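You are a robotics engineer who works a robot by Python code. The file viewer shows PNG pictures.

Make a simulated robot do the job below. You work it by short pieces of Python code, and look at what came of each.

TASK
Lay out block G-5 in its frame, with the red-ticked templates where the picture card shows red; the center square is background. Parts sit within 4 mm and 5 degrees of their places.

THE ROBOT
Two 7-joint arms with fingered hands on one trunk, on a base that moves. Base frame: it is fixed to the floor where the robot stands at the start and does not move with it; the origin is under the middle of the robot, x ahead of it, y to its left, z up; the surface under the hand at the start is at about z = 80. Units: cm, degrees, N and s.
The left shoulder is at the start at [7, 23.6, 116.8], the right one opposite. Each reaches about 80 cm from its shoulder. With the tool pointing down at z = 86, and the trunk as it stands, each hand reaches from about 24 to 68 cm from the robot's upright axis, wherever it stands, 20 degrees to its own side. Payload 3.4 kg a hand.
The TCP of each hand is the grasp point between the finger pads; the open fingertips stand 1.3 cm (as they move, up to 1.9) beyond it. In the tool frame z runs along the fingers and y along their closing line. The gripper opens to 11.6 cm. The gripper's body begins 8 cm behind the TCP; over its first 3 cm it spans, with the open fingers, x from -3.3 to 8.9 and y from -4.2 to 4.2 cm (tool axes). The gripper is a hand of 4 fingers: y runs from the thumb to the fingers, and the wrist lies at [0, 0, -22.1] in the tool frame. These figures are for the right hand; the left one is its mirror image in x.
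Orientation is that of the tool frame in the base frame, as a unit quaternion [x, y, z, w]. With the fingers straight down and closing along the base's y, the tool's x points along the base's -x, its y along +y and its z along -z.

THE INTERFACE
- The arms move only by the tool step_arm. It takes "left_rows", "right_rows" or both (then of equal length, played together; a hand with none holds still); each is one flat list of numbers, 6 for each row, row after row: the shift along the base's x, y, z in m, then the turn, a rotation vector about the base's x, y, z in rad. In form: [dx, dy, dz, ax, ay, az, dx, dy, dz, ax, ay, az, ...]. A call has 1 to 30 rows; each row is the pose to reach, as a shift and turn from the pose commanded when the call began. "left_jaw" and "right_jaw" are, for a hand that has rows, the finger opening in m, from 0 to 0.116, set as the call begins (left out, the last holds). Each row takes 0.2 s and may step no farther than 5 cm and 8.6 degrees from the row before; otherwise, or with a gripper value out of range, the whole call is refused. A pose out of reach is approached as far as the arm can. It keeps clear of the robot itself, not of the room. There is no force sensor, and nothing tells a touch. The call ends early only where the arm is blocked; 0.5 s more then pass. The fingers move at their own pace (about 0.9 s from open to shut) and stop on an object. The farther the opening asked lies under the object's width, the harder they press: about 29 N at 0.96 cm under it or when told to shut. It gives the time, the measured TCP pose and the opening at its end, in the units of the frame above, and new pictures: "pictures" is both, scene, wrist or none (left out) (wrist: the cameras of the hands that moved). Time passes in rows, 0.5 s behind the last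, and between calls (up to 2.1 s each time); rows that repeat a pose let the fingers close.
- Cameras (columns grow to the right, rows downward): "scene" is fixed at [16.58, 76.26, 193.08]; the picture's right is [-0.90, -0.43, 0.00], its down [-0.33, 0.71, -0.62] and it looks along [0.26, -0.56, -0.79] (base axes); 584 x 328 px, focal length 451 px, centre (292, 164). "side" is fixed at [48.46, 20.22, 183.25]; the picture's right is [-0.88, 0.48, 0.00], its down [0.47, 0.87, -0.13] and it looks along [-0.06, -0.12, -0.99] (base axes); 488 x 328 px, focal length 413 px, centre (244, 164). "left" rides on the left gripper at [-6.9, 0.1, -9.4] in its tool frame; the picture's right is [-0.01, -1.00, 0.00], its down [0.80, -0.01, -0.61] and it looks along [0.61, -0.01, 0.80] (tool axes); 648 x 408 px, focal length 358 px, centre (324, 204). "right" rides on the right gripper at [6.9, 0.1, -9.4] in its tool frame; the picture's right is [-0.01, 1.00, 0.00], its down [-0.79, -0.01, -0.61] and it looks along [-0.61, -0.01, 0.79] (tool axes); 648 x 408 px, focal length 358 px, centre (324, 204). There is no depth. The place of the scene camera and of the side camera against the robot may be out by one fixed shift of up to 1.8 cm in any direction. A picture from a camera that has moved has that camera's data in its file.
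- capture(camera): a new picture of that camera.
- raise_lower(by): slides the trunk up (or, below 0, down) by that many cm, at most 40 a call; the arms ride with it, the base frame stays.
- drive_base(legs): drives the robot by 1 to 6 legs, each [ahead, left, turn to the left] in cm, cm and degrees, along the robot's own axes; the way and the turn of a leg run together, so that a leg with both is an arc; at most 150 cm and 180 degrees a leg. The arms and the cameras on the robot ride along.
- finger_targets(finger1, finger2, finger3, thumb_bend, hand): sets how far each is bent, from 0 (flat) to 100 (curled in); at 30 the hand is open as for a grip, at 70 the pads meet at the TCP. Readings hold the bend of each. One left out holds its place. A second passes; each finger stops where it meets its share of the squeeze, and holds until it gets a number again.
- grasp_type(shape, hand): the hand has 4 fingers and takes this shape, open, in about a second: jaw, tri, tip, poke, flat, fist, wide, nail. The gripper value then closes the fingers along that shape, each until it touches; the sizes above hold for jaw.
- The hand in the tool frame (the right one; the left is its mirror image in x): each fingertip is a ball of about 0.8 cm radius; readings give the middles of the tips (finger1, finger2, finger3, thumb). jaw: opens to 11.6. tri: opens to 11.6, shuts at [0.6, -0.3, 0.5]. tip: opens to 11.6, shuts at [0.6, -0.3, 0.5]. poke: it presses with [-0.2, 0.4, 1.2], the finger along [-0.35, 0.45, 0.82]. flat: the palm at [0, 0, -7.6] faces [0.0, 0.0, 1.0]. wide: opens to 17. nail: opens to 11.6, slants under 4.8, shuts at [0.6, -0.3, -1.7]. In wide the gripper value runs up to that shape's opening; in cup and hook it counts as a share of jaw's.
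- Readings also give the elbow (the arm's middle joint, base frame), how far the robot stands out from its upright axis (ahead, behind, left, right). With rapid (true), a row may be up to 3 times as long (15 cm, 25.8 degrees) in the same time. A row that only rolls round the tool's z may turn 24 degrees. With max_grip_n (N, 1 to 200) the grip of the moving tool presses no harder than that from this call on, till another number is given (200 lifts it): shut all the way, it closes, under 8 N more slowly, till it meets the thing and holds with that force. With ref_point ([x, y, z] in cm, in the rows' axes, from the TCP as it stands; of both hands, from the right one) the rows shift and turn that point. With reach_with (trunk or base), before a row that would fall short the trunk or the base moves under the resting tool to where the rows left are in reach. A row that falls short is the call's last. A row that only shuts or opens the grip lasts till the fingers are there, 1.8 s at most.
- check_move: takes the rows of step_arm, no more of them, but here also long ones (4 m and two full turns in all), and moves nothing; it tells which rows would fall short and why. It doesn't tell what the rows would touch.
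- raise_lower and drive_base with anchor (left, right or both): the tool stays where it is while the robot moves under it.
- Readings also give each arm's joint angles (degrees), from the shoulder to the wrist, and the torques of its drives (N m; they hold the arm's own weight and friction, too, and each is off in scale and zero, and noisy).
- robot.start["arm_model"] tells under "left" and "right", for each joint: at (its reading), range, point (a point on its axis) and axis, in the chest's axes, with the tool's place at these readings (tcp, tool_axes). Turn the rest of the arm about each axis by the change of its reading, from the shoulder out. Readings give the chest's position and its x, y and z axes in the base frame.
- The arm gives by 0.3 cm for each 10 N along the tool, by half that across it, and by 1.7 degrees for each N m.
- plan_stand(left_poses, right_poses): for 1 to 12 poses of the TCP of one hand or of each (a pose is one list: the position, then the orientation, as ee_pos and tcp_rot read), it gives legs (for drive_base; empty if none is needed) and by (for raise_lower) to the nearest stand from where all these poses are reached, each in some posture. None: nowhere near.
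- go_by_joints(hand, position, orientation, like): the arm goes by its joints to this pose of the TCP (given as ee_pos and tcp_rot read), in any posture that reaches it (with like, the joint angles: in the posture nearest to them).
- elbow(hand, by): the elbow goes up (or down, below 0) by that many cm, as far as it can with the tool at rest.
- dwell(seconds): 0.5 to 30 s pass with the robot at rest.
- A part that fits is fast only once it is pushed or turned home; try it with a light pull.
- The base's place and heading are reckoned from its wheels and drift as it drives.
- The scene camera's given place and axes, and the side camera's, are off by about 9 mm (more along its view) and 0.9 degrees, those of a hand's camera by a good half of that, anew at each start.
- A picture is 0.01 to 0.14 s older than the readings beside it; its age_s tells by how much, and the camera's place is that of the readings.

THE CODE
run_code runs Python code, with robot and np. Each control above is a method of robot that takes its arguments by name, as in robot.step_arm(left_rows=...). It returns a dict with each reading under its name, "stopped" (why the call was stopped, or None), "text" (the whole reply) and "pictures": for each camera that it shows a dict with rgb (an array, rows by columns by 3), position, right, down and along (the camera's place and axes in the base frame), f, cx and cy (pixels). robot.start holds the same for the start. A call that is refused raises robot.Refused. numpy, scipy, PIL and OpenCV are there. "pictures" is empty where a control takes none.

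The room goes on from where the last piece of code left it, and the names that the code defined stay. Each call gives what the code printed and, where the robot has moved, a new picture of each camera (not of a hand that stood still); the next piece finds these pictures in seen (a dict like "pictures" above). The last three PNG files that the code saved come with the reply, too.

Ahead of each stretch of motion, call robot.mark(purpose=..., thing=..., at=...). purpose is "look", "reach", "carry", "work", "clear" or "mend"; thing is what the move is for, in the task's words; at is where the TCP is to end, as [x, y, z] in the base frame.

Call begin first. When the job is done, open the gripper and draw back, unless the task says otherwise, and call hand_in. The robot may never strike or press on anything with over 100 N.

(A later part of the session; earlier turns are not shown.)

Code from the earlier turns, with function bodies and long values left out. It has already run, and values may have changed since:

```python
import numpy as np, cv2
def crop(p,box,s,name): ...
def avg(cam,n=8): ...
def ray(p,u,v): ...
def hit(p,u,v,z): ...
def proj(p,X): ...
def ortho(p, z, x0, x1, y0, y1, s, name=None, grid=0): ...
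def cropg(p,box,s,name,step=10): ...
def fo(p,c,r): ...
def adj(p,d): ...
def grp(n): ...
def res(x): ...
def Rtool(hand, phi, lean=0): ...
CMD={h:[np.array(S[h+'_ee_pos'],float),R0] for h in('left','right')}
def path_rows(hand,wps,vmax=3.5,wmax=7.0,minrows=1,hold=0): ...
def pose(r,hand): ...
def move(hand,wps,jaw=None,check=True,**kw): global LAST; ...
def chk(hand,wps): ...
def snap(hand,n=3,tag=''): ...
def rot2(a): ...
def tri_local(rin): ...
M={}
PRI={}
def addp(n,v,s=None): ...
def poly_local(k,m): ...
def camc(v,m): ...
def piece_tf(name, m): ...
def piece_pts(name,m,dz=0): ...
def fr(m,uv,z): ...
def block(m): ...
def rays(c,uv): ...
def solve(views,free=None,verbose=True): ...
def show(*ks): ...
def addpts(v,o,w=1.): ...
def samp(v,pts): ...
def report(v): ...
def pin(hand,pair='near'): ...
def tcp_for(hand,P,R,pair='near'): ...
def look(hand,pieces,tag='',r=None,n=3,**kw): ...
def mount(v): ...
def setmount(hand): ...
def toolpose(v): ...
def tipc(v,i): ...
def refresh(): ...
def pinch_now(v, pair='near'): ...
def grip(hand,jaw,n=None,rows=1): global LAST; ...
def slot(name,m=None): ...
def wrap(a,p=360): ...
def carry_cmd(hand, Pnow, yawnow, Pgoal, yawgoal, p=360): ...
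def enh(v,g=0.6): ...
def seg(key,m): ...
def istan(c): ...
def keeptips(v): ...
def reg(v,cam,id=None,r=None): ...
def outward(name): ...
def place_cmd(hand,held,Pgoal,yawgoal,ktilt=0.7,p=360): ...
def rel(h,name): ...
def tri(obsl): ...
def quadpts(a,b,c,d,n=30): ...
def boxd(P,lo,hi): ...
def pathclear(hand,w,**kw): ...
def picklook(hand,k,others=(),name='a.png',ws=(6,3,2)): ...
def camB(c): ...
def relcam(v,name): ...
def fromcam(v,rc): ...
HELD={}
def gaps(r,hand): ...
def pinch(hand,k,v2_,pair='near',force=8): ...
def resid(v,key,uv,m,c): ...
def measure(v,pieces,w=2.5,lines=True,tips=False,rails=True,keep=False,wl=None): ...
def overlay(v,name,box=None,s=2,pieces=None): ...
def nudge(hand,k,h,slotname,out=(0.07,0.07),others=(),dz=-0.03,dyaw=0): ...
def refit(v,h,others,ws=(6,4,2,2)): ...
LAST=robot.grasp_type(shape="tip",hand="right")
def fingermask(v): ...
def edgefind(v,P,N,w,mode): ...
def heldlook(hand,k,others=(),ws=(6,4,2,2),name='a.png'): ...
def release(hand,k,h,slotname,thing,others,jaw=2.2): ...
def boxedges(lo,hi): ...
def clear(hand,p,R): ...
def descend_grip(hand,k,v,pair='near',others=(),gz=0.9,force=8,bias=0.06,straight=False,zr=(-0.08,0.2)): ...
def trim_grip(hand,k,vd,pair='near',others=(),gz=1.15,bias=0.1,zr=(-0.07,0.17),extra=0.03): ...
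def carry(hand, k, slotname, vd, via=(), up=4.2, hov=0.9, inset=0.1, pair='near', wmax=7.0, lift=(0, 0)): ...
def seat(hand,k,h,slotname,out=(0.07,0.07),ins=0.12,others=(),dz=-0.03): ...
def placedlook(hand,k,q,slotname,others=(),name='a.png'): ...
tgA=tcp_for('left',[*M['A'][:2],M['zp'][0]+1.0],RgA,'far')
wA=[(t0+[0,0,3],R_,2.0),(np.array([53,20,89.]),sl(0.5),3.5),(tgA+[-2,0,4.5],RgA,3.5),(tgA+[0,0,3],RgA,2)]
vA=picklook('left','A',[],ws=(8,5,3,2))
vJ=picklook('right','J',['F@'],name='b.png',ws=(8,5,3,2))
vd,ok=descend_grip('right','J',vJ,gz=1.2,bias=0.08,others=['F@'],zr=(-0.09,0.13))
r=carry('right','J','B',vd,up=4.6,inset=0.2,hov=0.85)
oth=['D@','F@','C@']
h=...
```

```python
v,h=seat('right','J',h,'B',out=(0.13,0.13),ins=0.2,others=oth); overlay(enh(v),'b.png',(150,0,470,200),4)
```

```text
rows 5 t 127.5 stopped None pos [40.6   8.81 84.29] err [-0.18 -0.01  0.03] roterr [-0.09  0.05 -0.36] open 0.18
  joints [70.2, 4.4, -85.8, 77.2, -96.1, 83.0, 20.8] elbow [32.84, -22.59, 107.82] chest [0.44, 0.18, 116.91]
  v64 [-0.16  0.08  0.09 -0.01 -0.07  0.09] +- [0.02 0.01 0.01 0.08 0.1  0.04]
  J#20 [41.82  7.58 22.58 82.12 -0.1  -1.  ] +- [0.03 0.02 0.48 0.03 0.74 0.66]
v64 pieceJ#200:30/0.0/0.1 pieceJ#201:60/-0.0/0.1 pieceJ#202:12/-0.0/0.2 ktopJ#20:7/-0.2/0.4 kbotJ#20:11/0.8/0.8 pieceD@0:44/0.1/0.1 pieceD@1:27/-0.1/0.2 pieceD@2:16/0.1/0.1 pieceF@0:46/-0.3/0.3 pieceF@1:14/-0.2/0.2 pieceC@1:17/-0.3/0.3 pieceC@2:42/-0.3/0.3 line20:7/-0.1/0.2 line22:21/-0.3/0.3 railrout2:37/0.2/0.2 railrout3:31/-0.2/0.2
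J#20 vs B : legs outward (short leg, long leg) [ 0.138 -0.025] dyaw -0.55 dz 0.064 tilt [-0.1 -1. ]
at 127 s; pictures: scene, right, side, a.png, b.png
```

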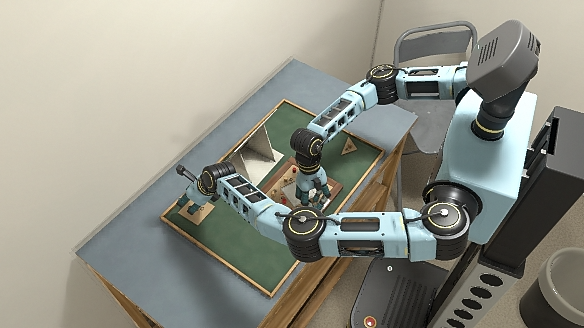

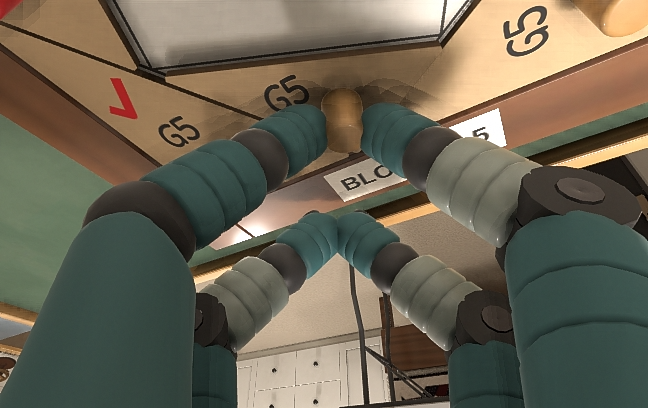

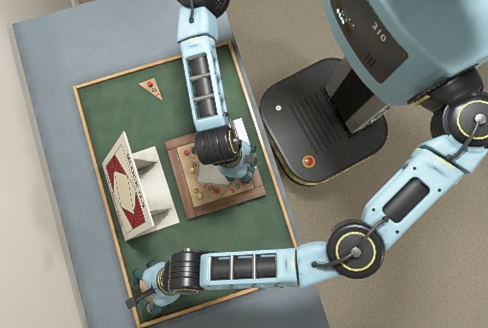

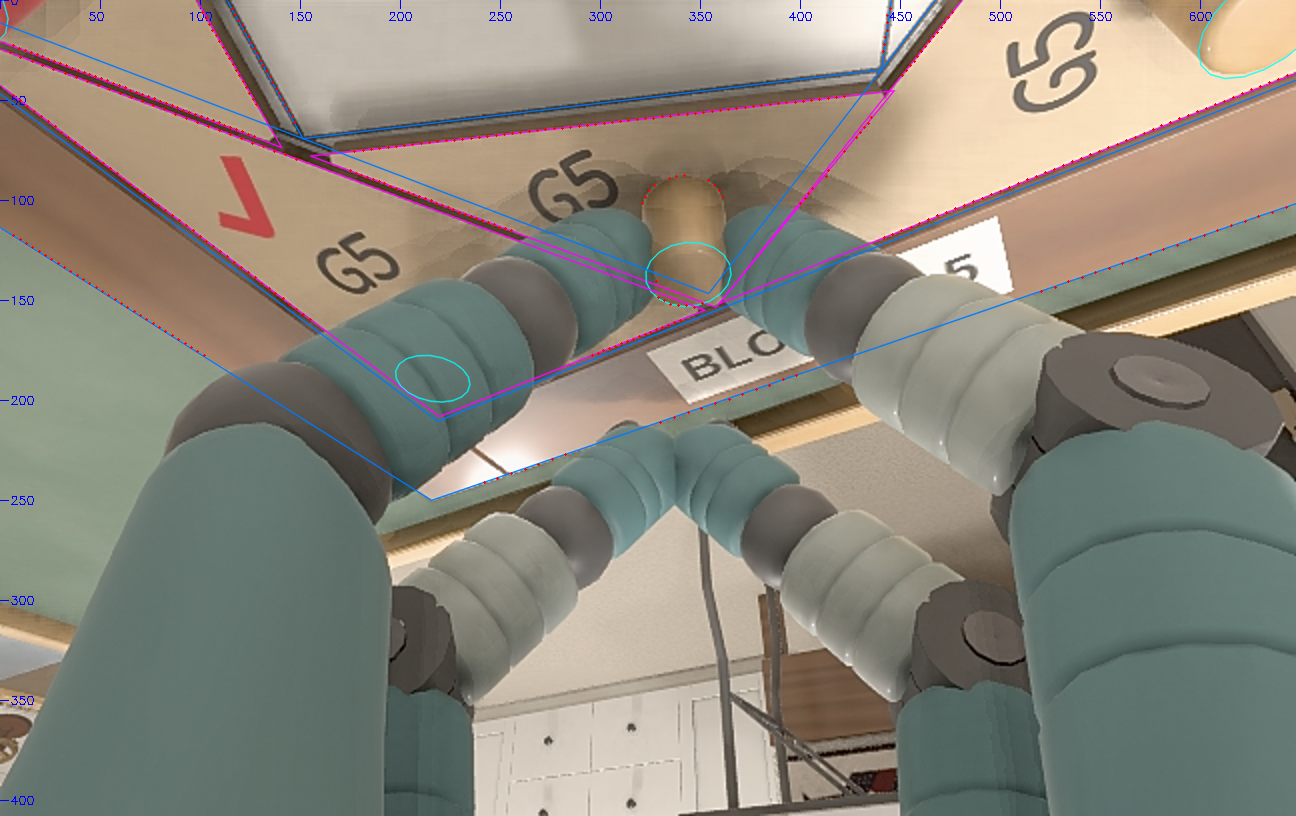

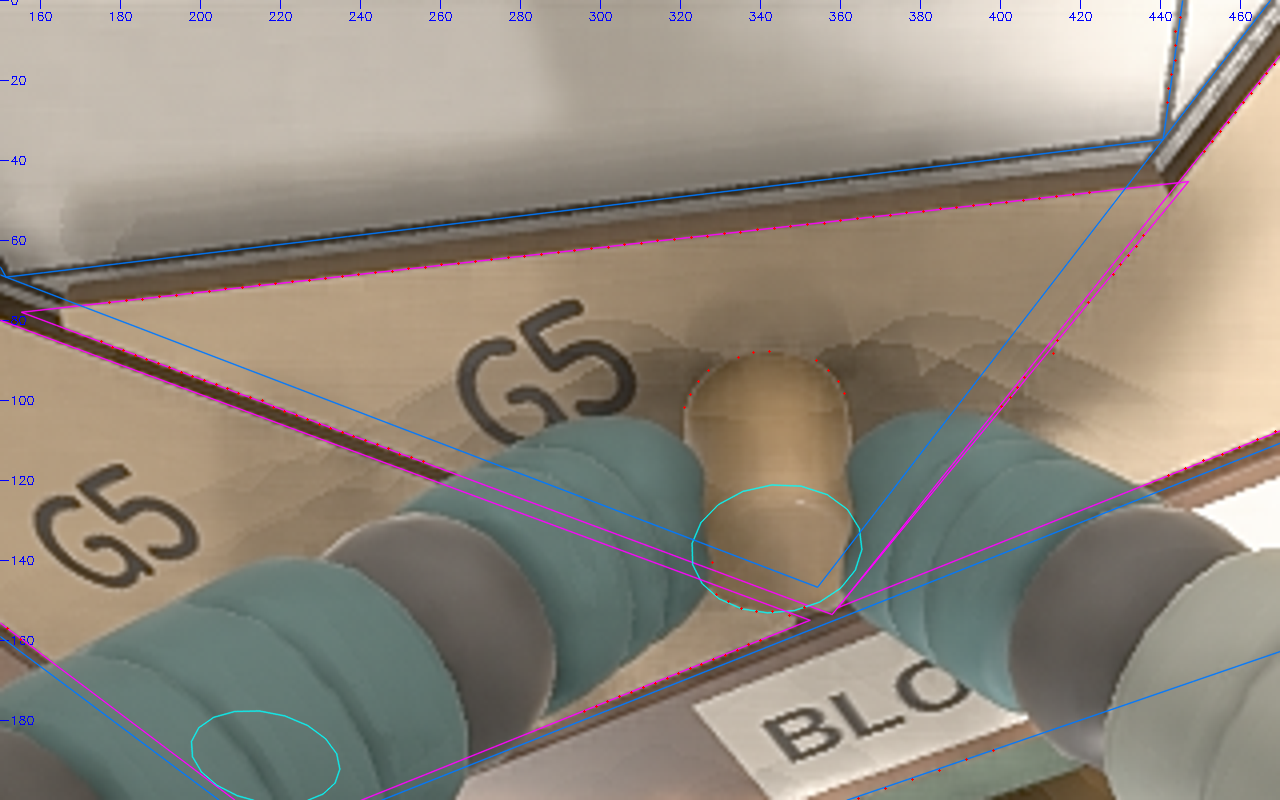

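```python
v,h=nudge('right','J',h,'B',out=(0.09,0.13),others=oth,dz=-0.04); overlay(enh(v),'b.png',(150,0,470,200),4)
```

```text
rows 1 t 128.2 stopped None pos [40.43  8.82 84.16] err [-0.32 -0.15 -0.  ] roterr [-0.18  0.15 -0.01] open 0.18
  joints [70.2, 4.1, -85.9, 76.8, -96.0, 83.2, 19.9] elbow [32.93, -22.79, 107.76] chest [0.45, 0.19, 116.91]
  v65 [-0.16 -0.08  0.04  0.06 -0.06  0.06] +- [0.02 0.01 0.01 0.08 0.1  0.04]
  J#21 [41.78  7.64 23.12 82.    0.07 -0.73] +- [0.02 0.02 0.48 0.03 0.73 0.68]
v65 pieceJ#210:30/0.0/0.1 pieceJ#211:60/-0.0/0.1 pieceJ#212:19/-0.0/0.1 ktopJ#21:7/-0.1/0.3 kbotJ#21:14/0.3/0.5 pieceD@0:45/0.1/0.1 pieceD@1:27/-0.1/0.1 pieceD@2:17/0.1/0.1 pieceF@0:45/-0.2/0.2 pieceF@1:16/-0.2/0.2 ktopF@:5/-1.0/1.0 pieceC@1:16/-0.4/0.4 pieceC@2:42/-0.4/0.4 line20:6/-0.2/0.3 line21:10/0.1/0.1 line22:20/-0.3/0.3 railrout2:36/0.1/0.1 railrout3:31/-0.4/0.4
J#21 vs B : legs outward (short leg, long leg) [0.155 0.051] dyaw -0.01 dz -0.052 tilt [ 0.07 -0.73]
at 128 s; pictures: scene, side, a.png, b.png
```

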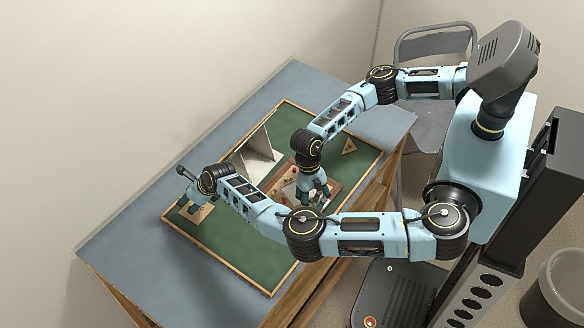

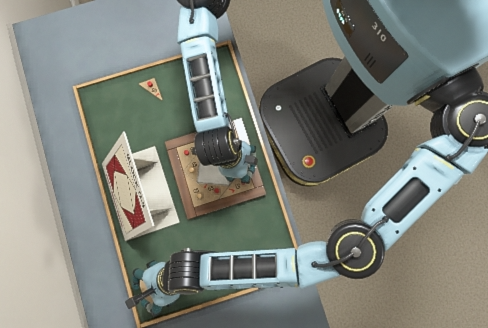

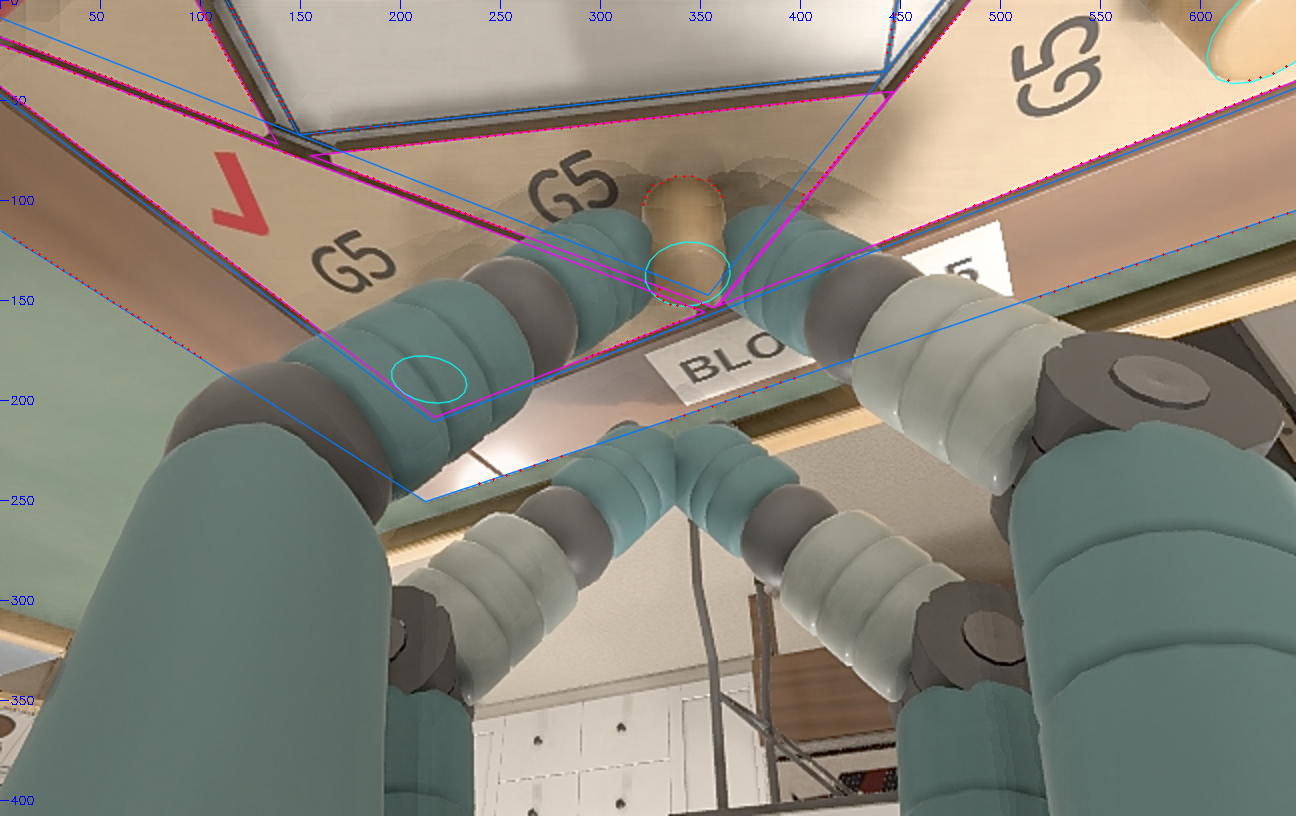

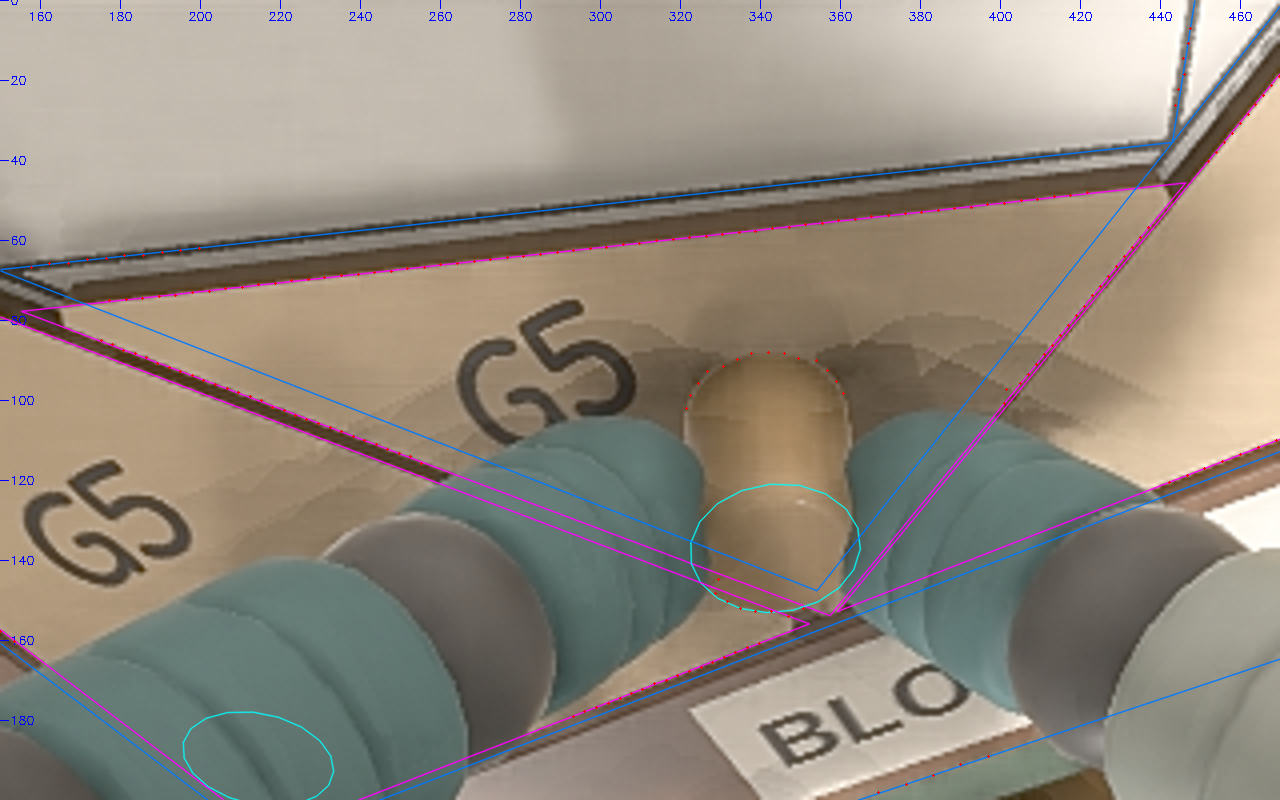

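```python
v=release('right','J',h,'B',"small plain G5 template in the near triangle",oth,jaw=2.3)
if gaps(LAST,'right')[0]>1.8:
    Rg=Rtool('right',20,15); tg=tcp_for('right',[*M['H'][:2],M['zp'][0]+1.2],Rg); t0,R_=CMD['right']
    w=[(t0+[0,0,3],R_,2.0),(tg+[0,0,4.2],Rg,3.8),(tg+[0,0,2.8],Rg,2)]
    print(pathclear('right',w).min(),chk('right',w+[(tg,Rg)]))
    robot.mark(purpose="reach",thing="small red-ticked G5 template (right)",at=[float(a) for a in tg])
    r=move('right',w); print(r['right_fingertips'])
    vH=picklook('right','H',[],ws=(10,6,3,2))
```

```text
t 129.7 None open 2.18 [62.0, 62.0, 62.0, 62.0] [[1.88, 2.0, 0.46], [-1.97, 1.95, 0.5], [-1.92, -1.88, 0.55], [1.85, -1.9, 0.5]] [40.41, 8.87, 84.17]
J@ vs B : legs outward (short leg, long leg) [0.14  0.031] dyaw 0.25 
v66 pieceJ@0:34/-0.3/0.3 pieceJ@1:60/-0.3/0.3 pieceJ@2:27/-0.2/0.2 ktopJ@:11/-0.1/0.7 kbotJ@:14/0.0/0.3 pieceD@0:41/0.2/0.2 pieceD@1:49/-0.1/0.2 pieceD@2:36/0.1/0.1 pieceF@0:43/-0.2/0.2 pieceF@1:42/-0.7/0.7 pieceC@1:16/-0.4/0.4 pieceC@2:42/-0.4/0.4 line20:6/-0.2/0.3 line21:11/0.1/0.2 line22:19/-0.3/0.3 railrout2:32/0.1/0.1 railrout3:30/-0.1/0.1
(np.float64(2.3), np.float64(2.23))
2.7 every row is in reach
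right fingertips at the last pose, as now bent (base frame): [[52.2, -23.2, 82.1], [48.8, -24.4, 83.0], [47.5, -20.8, 83.0], [50.9, -19.5, 82.1]]
rows 13 t 133.4 stopped None pos [ 49.94 -21.99  85.73] err [-0.23 -0.16 -0.11] roterr [-0.25  0.13  0.36] open 2.19
  joints [76.6, 35.6, -86.8, 76.0, -94.4, 97.0, -69.6] elbow [30.34, -37.2, 111.59] chest [0.53, -0.03, 117.1]
[[1.88, 2.0, 0.46], [-1.97, 1.95, 0.5], [-1.92, -1.88, 0.55], [1.85, -1.9, 0.5]]
  H [ 51.78 -21.25  83.11] +- [0.01 0.02 0.2 ]
  v67 [-0.08  0.08 -0.06 -0.05 -0.07 -0.02] +- [0.04 0.03 0.03 0.14 0.14 0.14]
moved [ 0.   -0.    0.07] pinch [ 51.51 -21.2   84.81]
v67 pieceH0:48/-0.0/0.1 pieceH1:37/-0.1/0.1 pieceH2:34/-0.0/0.1 ktopH:14/-0.3/0.4 kbotH:14/0.0/0.1
at 133 s; pictures: scene, right, side, b.png, a.png
```

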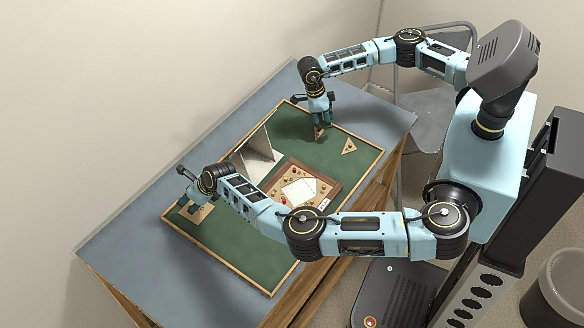

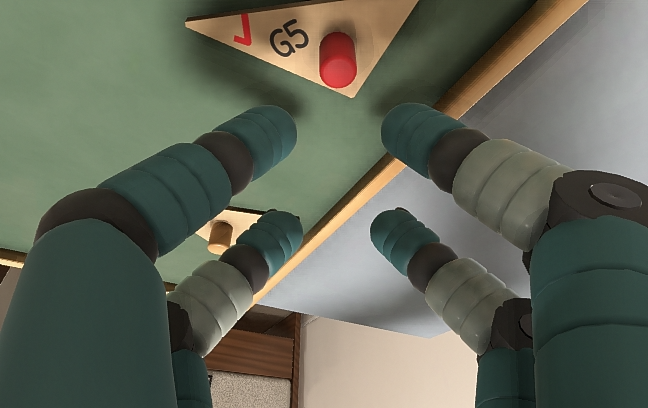

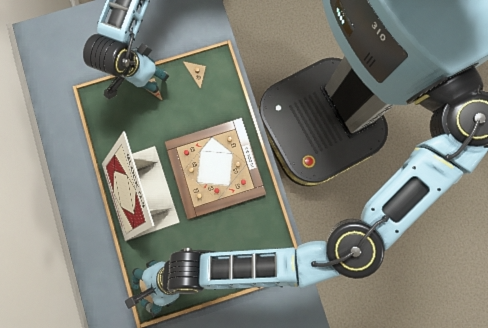

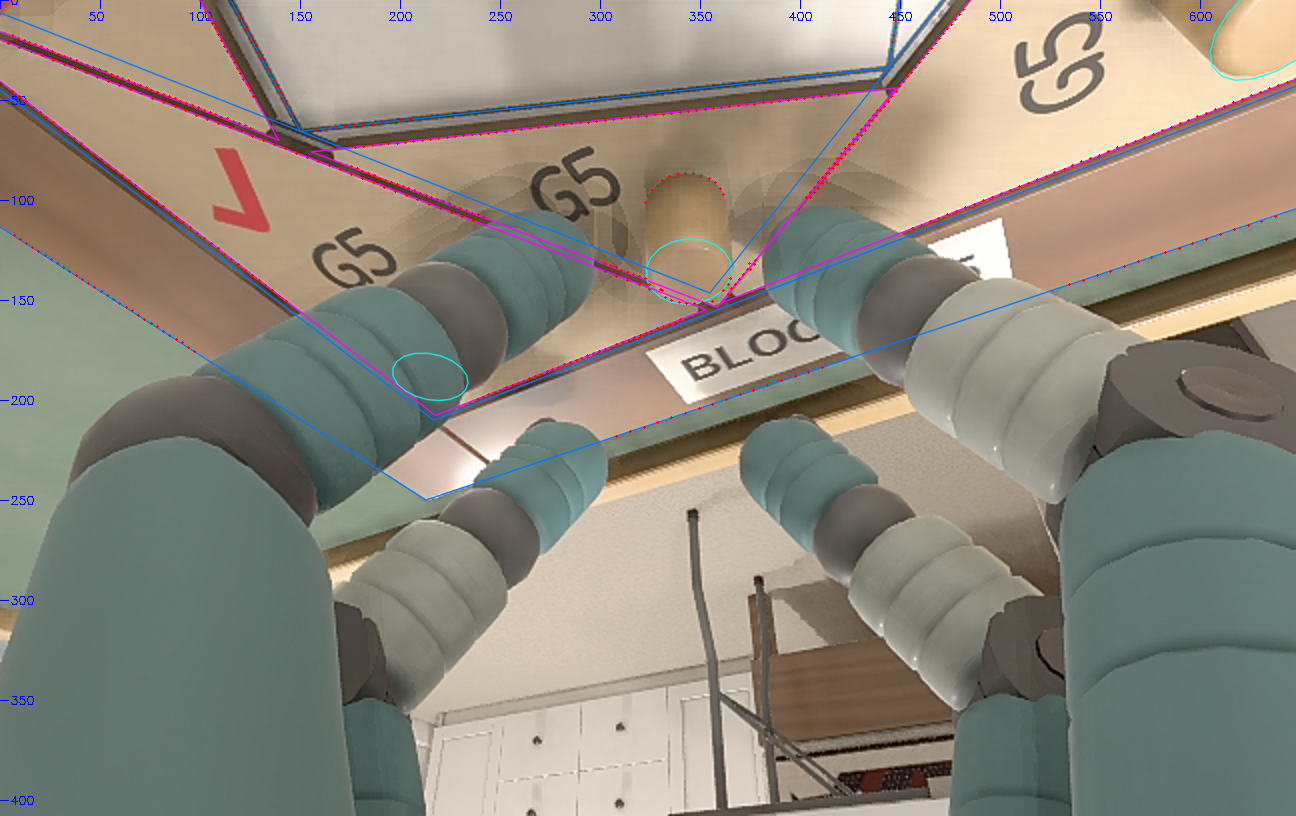

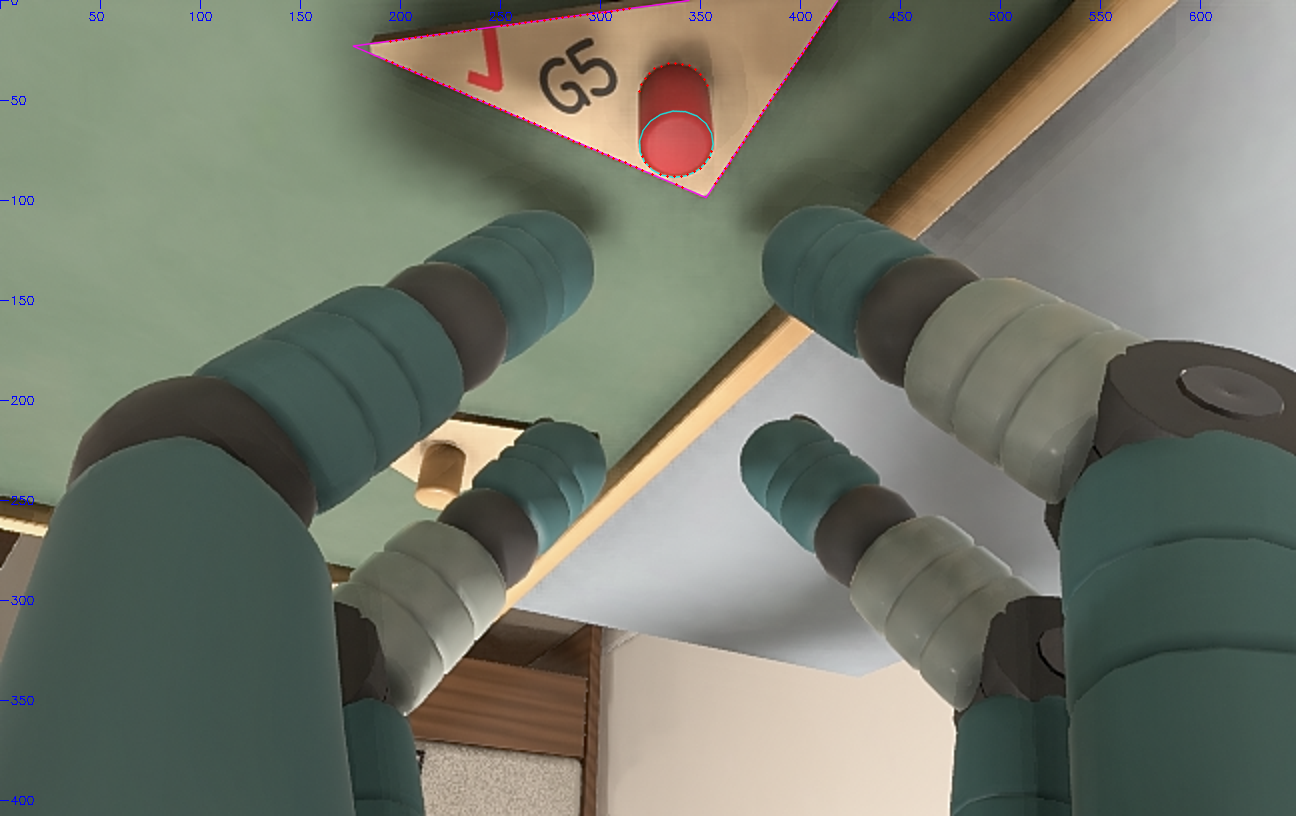

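```python
vd,ok=descend_grip('right','H',vH,gz=1.2,bias=0.08,zr=(-0.09,0.13)); print(ok)
```

```text
rows 4 t 134.7 stopped None pos [ 50.39 -21.84  83.15] err [-0.13  0.01  0.14] roterr [-0.26  0.13  0.24] open 2.19
  joints [74.3, 33.8, -87.8, 72.2, -95.8, 94.1, -71.3] elbow [30.3, -36.51, 110.57] chest [0.53, -0.03, 117.1]
pinch error [ 0.02 -0.03 -0.03] edge pts 118
  v68 [-0.12 -0.04 -0.07  0.04 -0.09  0.02] +- [0.03 0.03 0.03 0.14 0.13 0.1 ]
v68 pieceH0:27/-0.0/0.1 pieceH1:57/-0.0/0.1 pieceH2:34/0.0/0.1 ktopH:14/-0.5/0.5 kbotH:14/-0.1/0.1
t 136.5 None open 0.58 [68.0, 71.0, 71.0, 67.0] [[1.9, 1.09, 0.45], [-1.94, 0.62, 0.31], [-1.92, -0.65, 0.33], [1.96, -1.14, 0.39]] [50.37, -21.82, 83.16]
gaps near, far (np.float64(0.63), np.float64(-0.33))
True
at 137 s; pictures: scene, right, side, a.png
```

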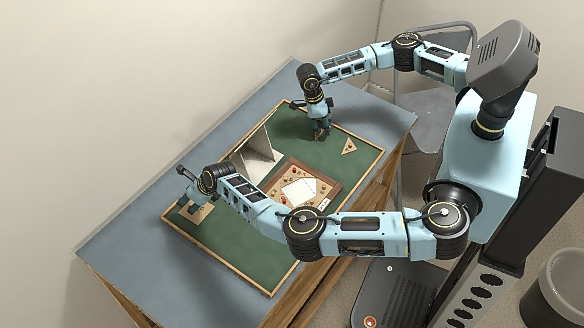

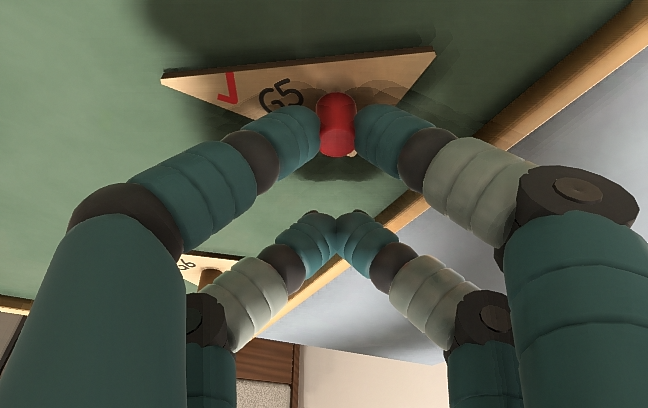

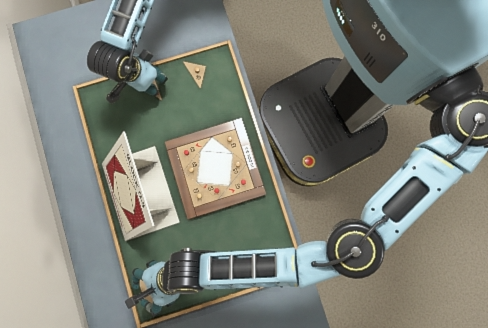

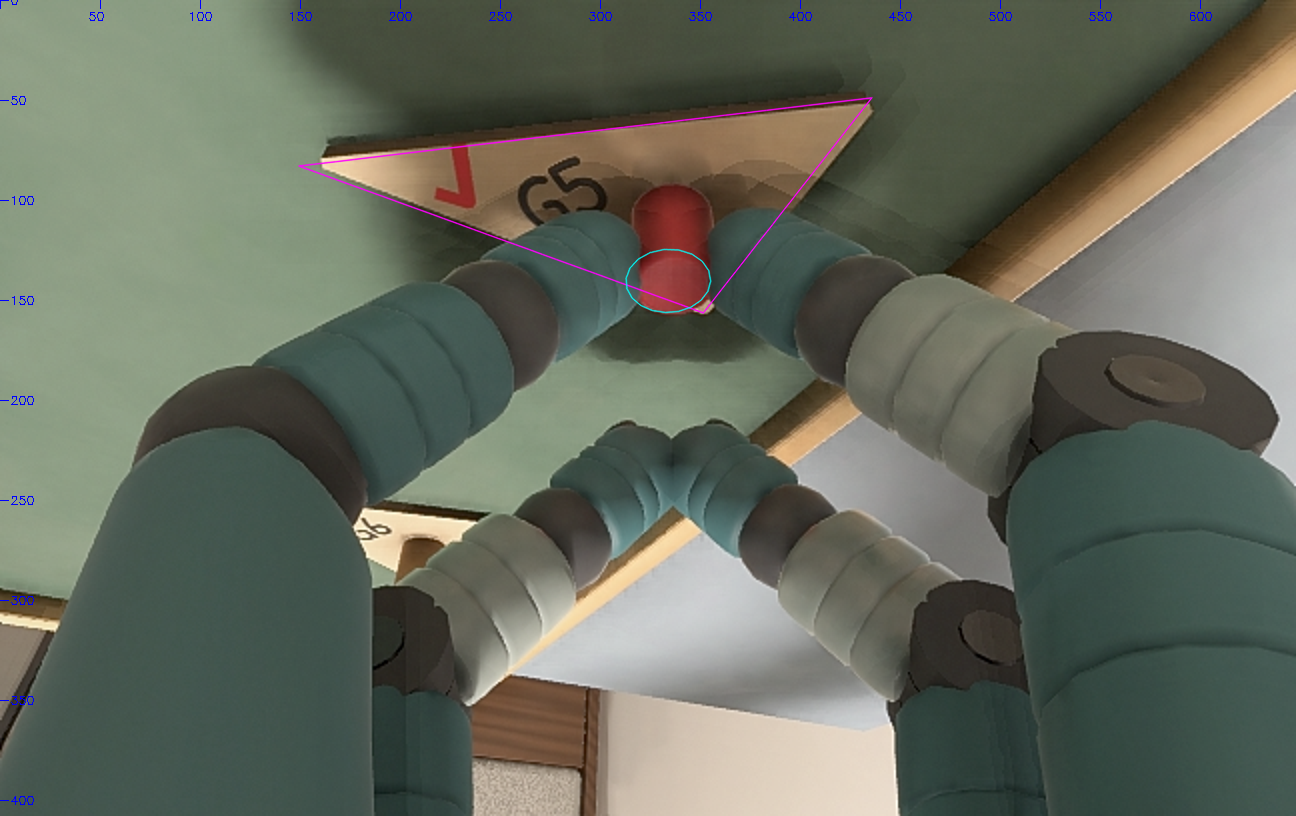

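```python
robot.mark(purpose="carry",thing="small red-ticked G5 template to the right triangle of the block",at=[float(a) for a in tcp_for('right',slot('R')[0]+[0,0,1.2],Rtool('right',50,15))])
r=carry('right','H','R',vd,up=4.6,inset=0.2,hov=0.85,via=[(0.5,[-2,0,0])])
oth=['F@','G@','J@','E@']
if r: v,h=heldlook('right','H',oth); rel(h,'R'); print(np.round(PRI[h][0],2)); overlay(enh(v),'b.png',(150,0,470,200),4)
```

```text
shift in grip [ 0.02 -0.1  -0.97]
card clearance hand 3.2 piece 11.4 every row is in reach
rows 5 t 138.1 stopped None pos [ 50.35 -21.79  87.08] err [-0.17  0.06  0.02] roterr [-0.24  0.02  0.25] open 0.57
  joints [77.7, 35.4, -86.1, 75.5, -94.0, 98.4, -69.8] elbow [30.39, -37.28, 112.08] chest [0.53, -0.03, 117.1]
gaps (np.float64(0.63), np.float64(-0.33))
rows 10 t 141.1 stopped None pos [44.15 -0.48 85.01] err [-0.18 -0.02 -0.04] roterr [ 0.05 -0.08 -0.08] open 0.62
  joints [76.5, 4.9, -91.2, 72.6, -97.9, 97.9, -72.3] elbow [33.89, -23.08, 110.32] chest [0.46, 0.22, 116.88]
gaps (np.float64(0.66), np.float64(-0.33))
  v71 [-0.13 -0.01  0.04  0.1  -0.16  0.04] +- [0.02 0.02 0.01 0.08 0.1  0.04]
  H#22 [ 45.2    0.9  113.02  82.95   1.01   0.42] +- [0.02 0.03 0.54 0.04 0.76 0.87]
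v71 pieceH#220:13/-0.0/0.2 pieceH#221:57/-0.0/0.2 pieceH#222:18/-0.0/0.2 ktopH#22:7/0.6/1.7 kbotH#22:14/-0.1/0.6 pieceF@0:45/-0.1/0.1 pieceF@1:19/-0.7/0.7 pieceF@2:11/0.1/0.1 pieceG@0:46/0.1/0.2 pieceG@1:19/-0.0/0.1 ktopG@:14/-0.2/0.2 pieceJ@1:20/0.1/0.1 pieceJ@2:34/-0.5/0.5 ktopJ@:8/0.1/0.3 pieceE@0:9/-1.0/1.0 pieceE@1:5/0.0/0.2 line23:7/0.2/0.2 railrout1:38/-0.1/0.2 railrout2:37/0.3/0.3
H#22 vs R : legs outward (short leg, long leg) [-0.433 -0.341] dyaw -0.11 dz 0.897 tilt [1.01 0.42]
[ 45.17   0.8  112.75  82.82   0.39  -0.21]
at 141 s; pictures: scene, right, side, a.png, b.png
```

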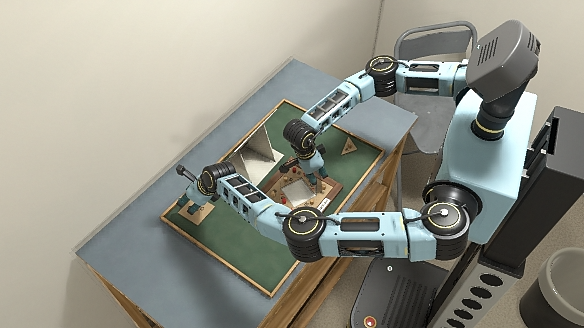

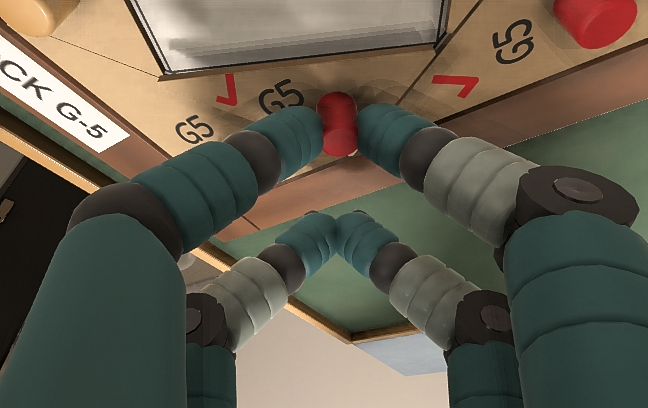

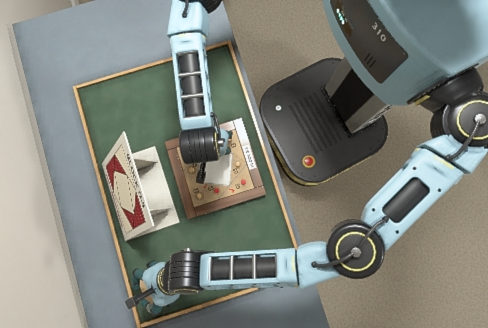

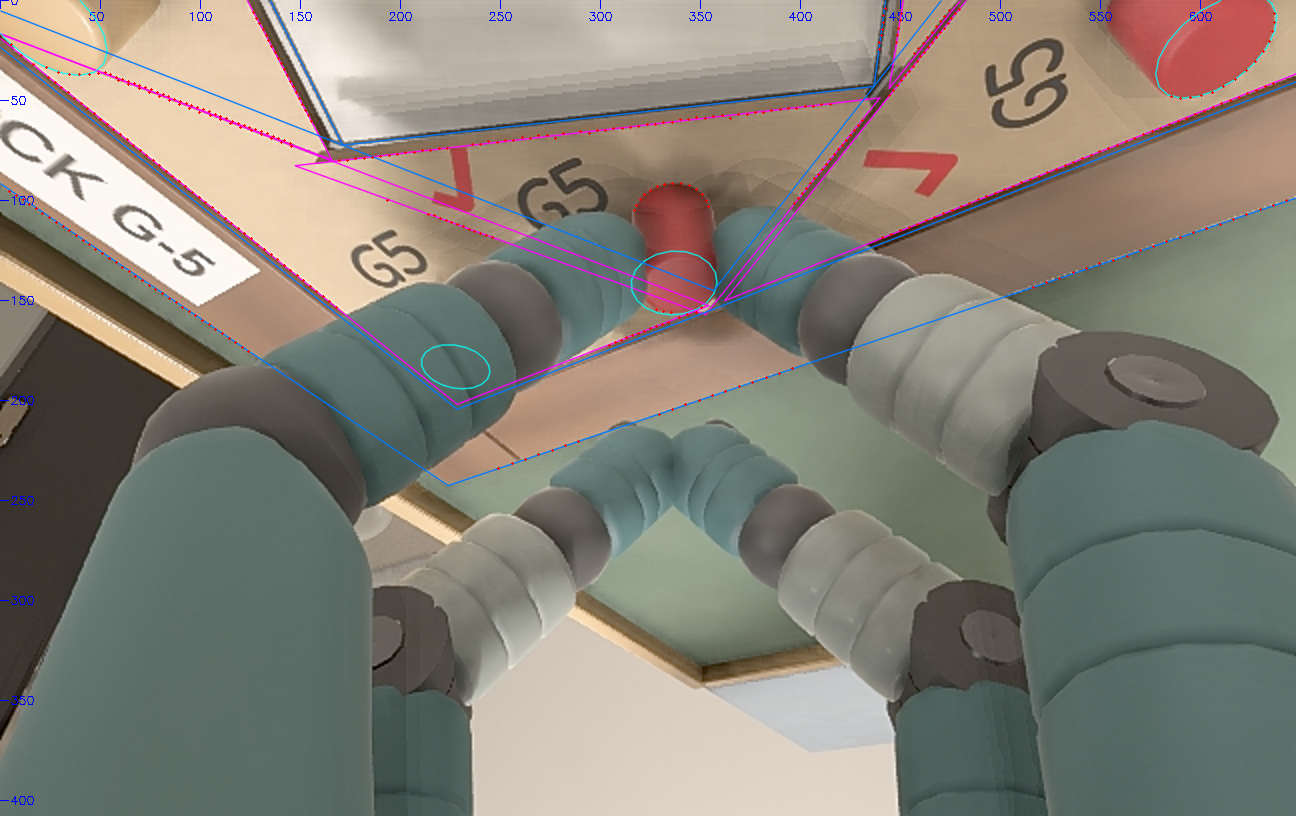

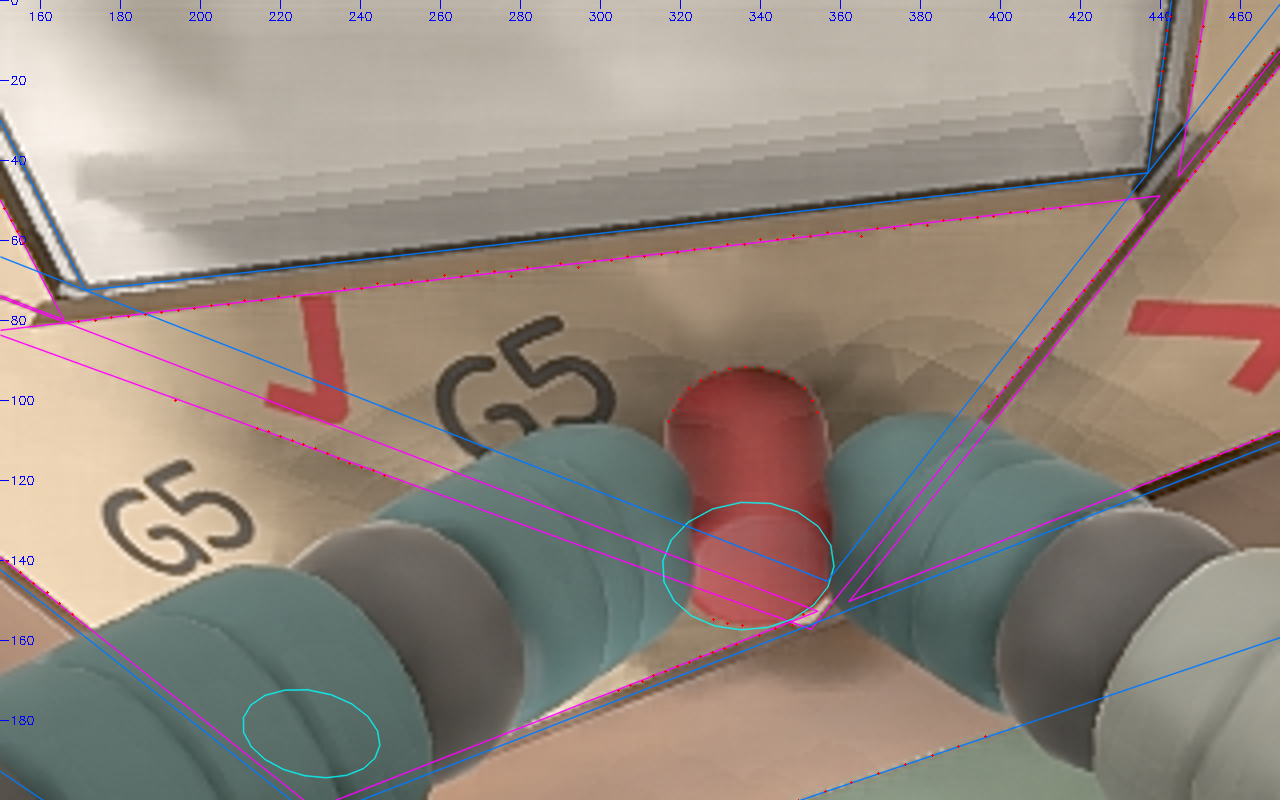

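```python
M[h]=(M[h]+PRI[h][0])/2; HELD['right']=relcam(v,h); rel(h,'R')
v,h=seat('right','H',h,'R',out=(0.11,0.11),ins=0.17,others=oth,dz=-0.06); overlay(enh(v),'b.png',(150,0,470,200),4)
```

```text
H#22 vs R : legs outward (short leg, long leg) [-0.391 -0.309] dyaw -0.24 dz 0.833 tilt [0.7  0.11]
rows 6 t 142.7 stopped None pos [43.92 -1.08 84.19] err [-0.22 -0.01  0.02] roterr [ 0.02 -0.35  0.28] open 0.63
  joints [75.9, 6.0, -92.1, 74.1, -98.6, 97.4, -72.3] elbow [33.56, -23.85, 110.1] chest [0.46, 0.24, 116.88]
  v72 [-0.15 -0.    0.02  0.18 -0.19 -0.07] +- [0.02 0.01 0.01 0.08 0.09 0.04]
  H#23 [ 44.94   0.23 113.06  82.1    1.1    0.21] +- [0.02 0.03 0.52 0.03 0.7  0.8 ]
v72 pieceH#230:20/0.0/0.1 pieceH#231:57/-0.0/0.1 pieceH#232:18/-0.0/0.1 ktopH#23:6/-0.2/0.6 kbotH#23:14/0.1/0.4 pieceF@0:45/-0.0/0.1 pieceF@1:26/-0.8/0.8 pieceF@2:11/0.2/0.2 pieceG@0:46/0.2/0.2 pieceG@1:17/0.0/0.1 ktopG@:6/0.2/0.2 pieceJ@1:17/0.1/0.1 pieceJ@2:42/-0.3/0.3 pieceE@0:4/-1.2/1.2 line20:60/-0.3/0.3 line23:6/0.1/0.2 railrout1:37/-0.1/0.2 railrout2:32/0.1/0.1
H#23 vs R : legs outward (short leg, long leg) [0.09  0.161] dyaw -0.07 dz 0.044 tilt [1.1  0.21]
at 143 s; pictures: scene, right, side, a.png, b.png
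```

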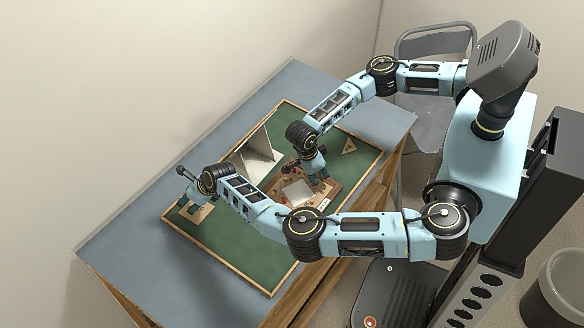

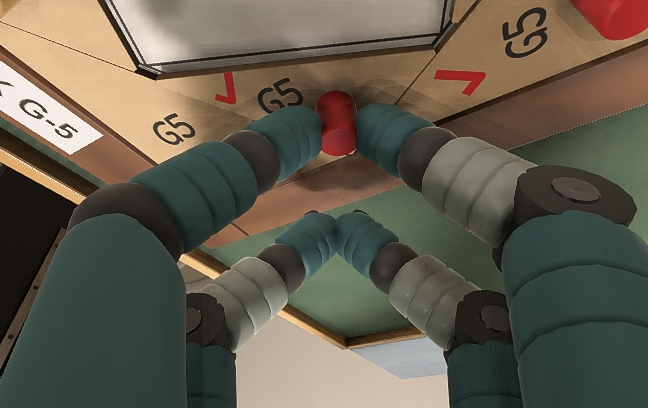

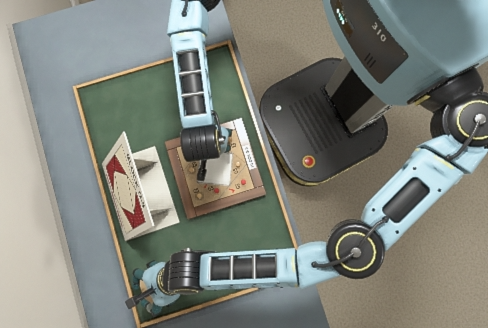

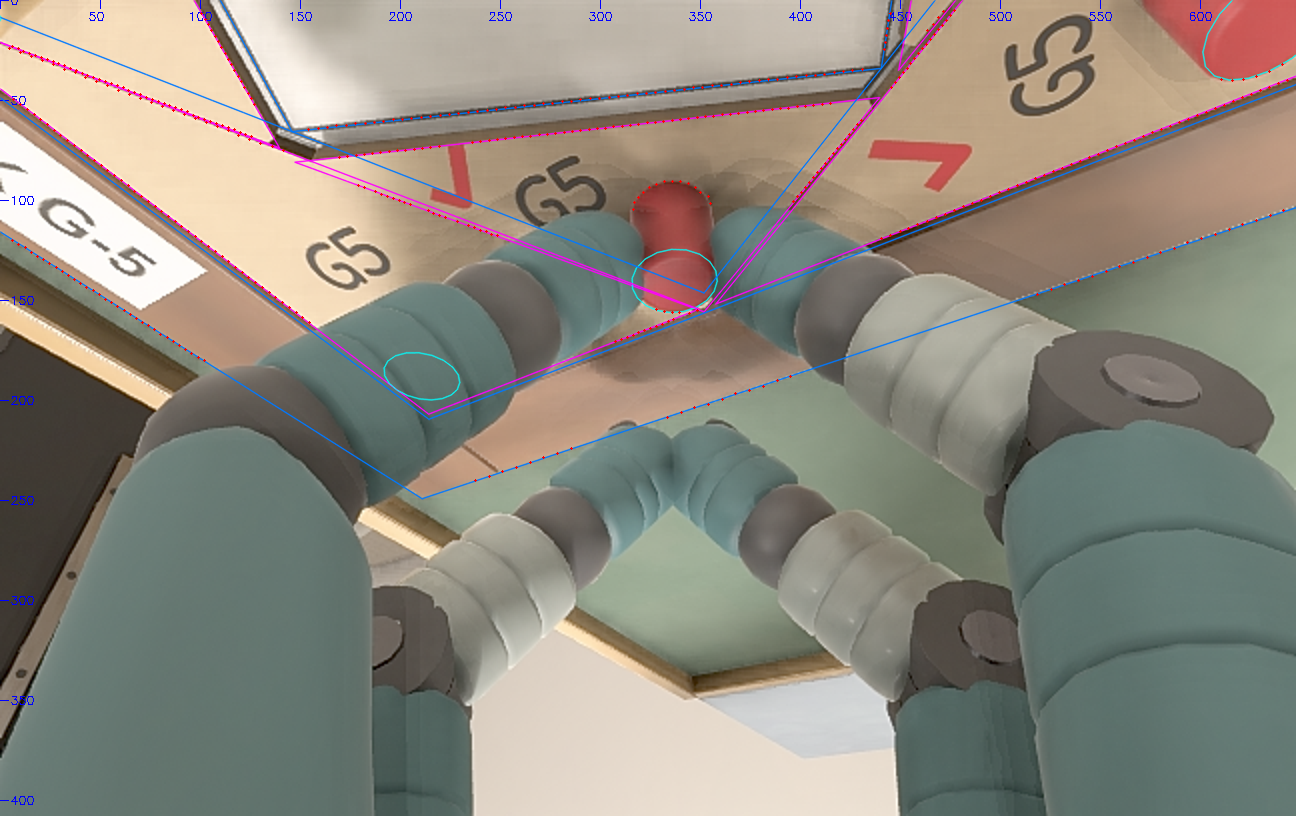

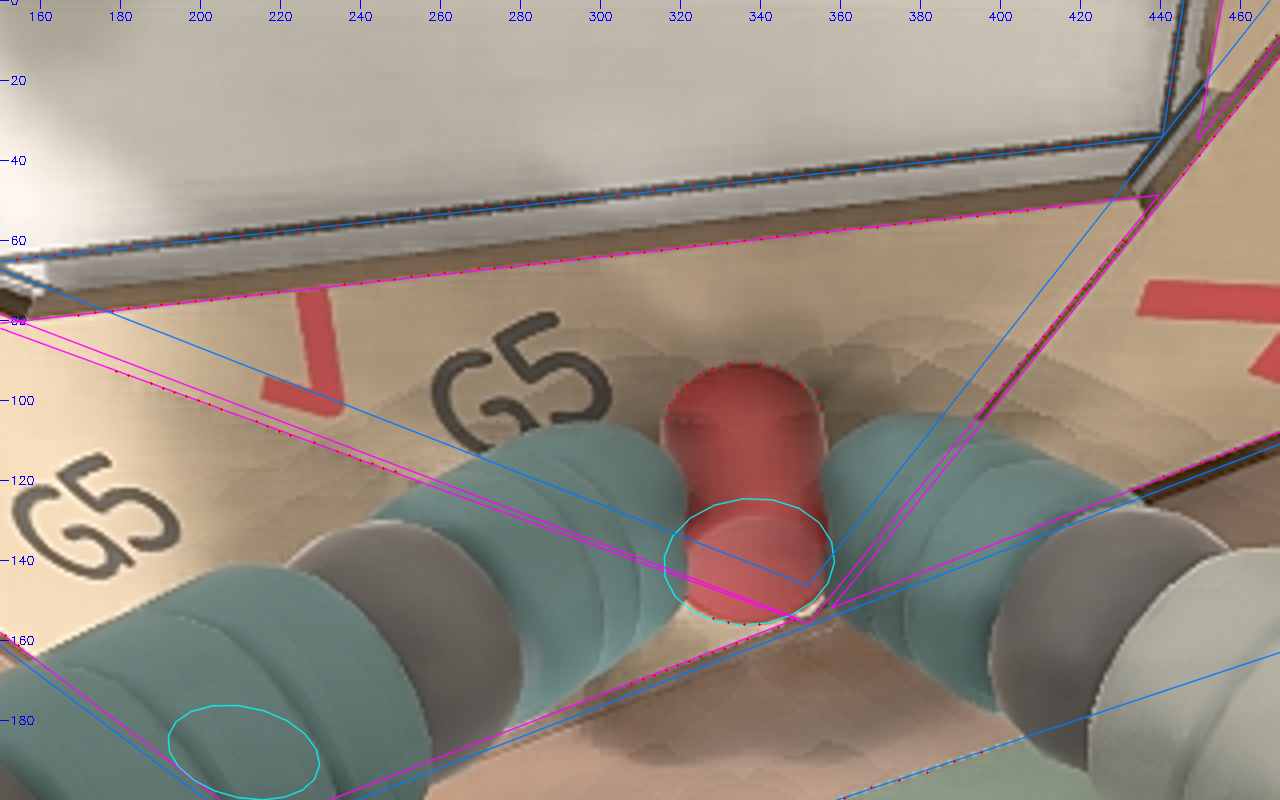

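```python
import inspect
oth=['F@','G@','J@','E@']
v,h=heldlook('right','H',oth); rel(h,'R')
```

```text
  v73 [-0.15 -0.    0.02  0.18 -0.19 -0.07] +- [0.02 0.01 0.01 0.08 0.09 0.04]
  H#24 [ 44.94   0.22 112.76  82.09   1.54   0.49] +- [0.02 0.03 0.51 0.03 0.69 0.77]
v73 pieceH#240:21/0.0/0.1 pieceH#241:57/0.0/0.1 pieceH#242:18/-0.0/0.0 ktopH#24:7/-0.1/0.2 kbotH#24:14/-0.1/0.3 pieceF@0:45/-0.0/0.1 pieceF@1:26/-0.8/0.8 pieceF@2:11/0.2/0.2 pieceG@0:46/0.2/0.2 pieceG@1:17/0.0/0.1 ktopG@:6/0.2/0.2 pieceJ@1:17/0.1/0.1 pieceJ@2:42/-0.3/0.3 pieceE@0:4/-1.1/1.1 line20:60/-0.3/0.3 line23:6/0.1/0.2 railrout1:37/-0.1/0.2 railrout2:32/0.1/0.1
H#24 vs R : legs outward (short leg, long leg) [0.095 0.16 ] dyaw -0.37 dz 0.035 tilt [1.54 0.49]
at 143 s; pictures: a.png
```

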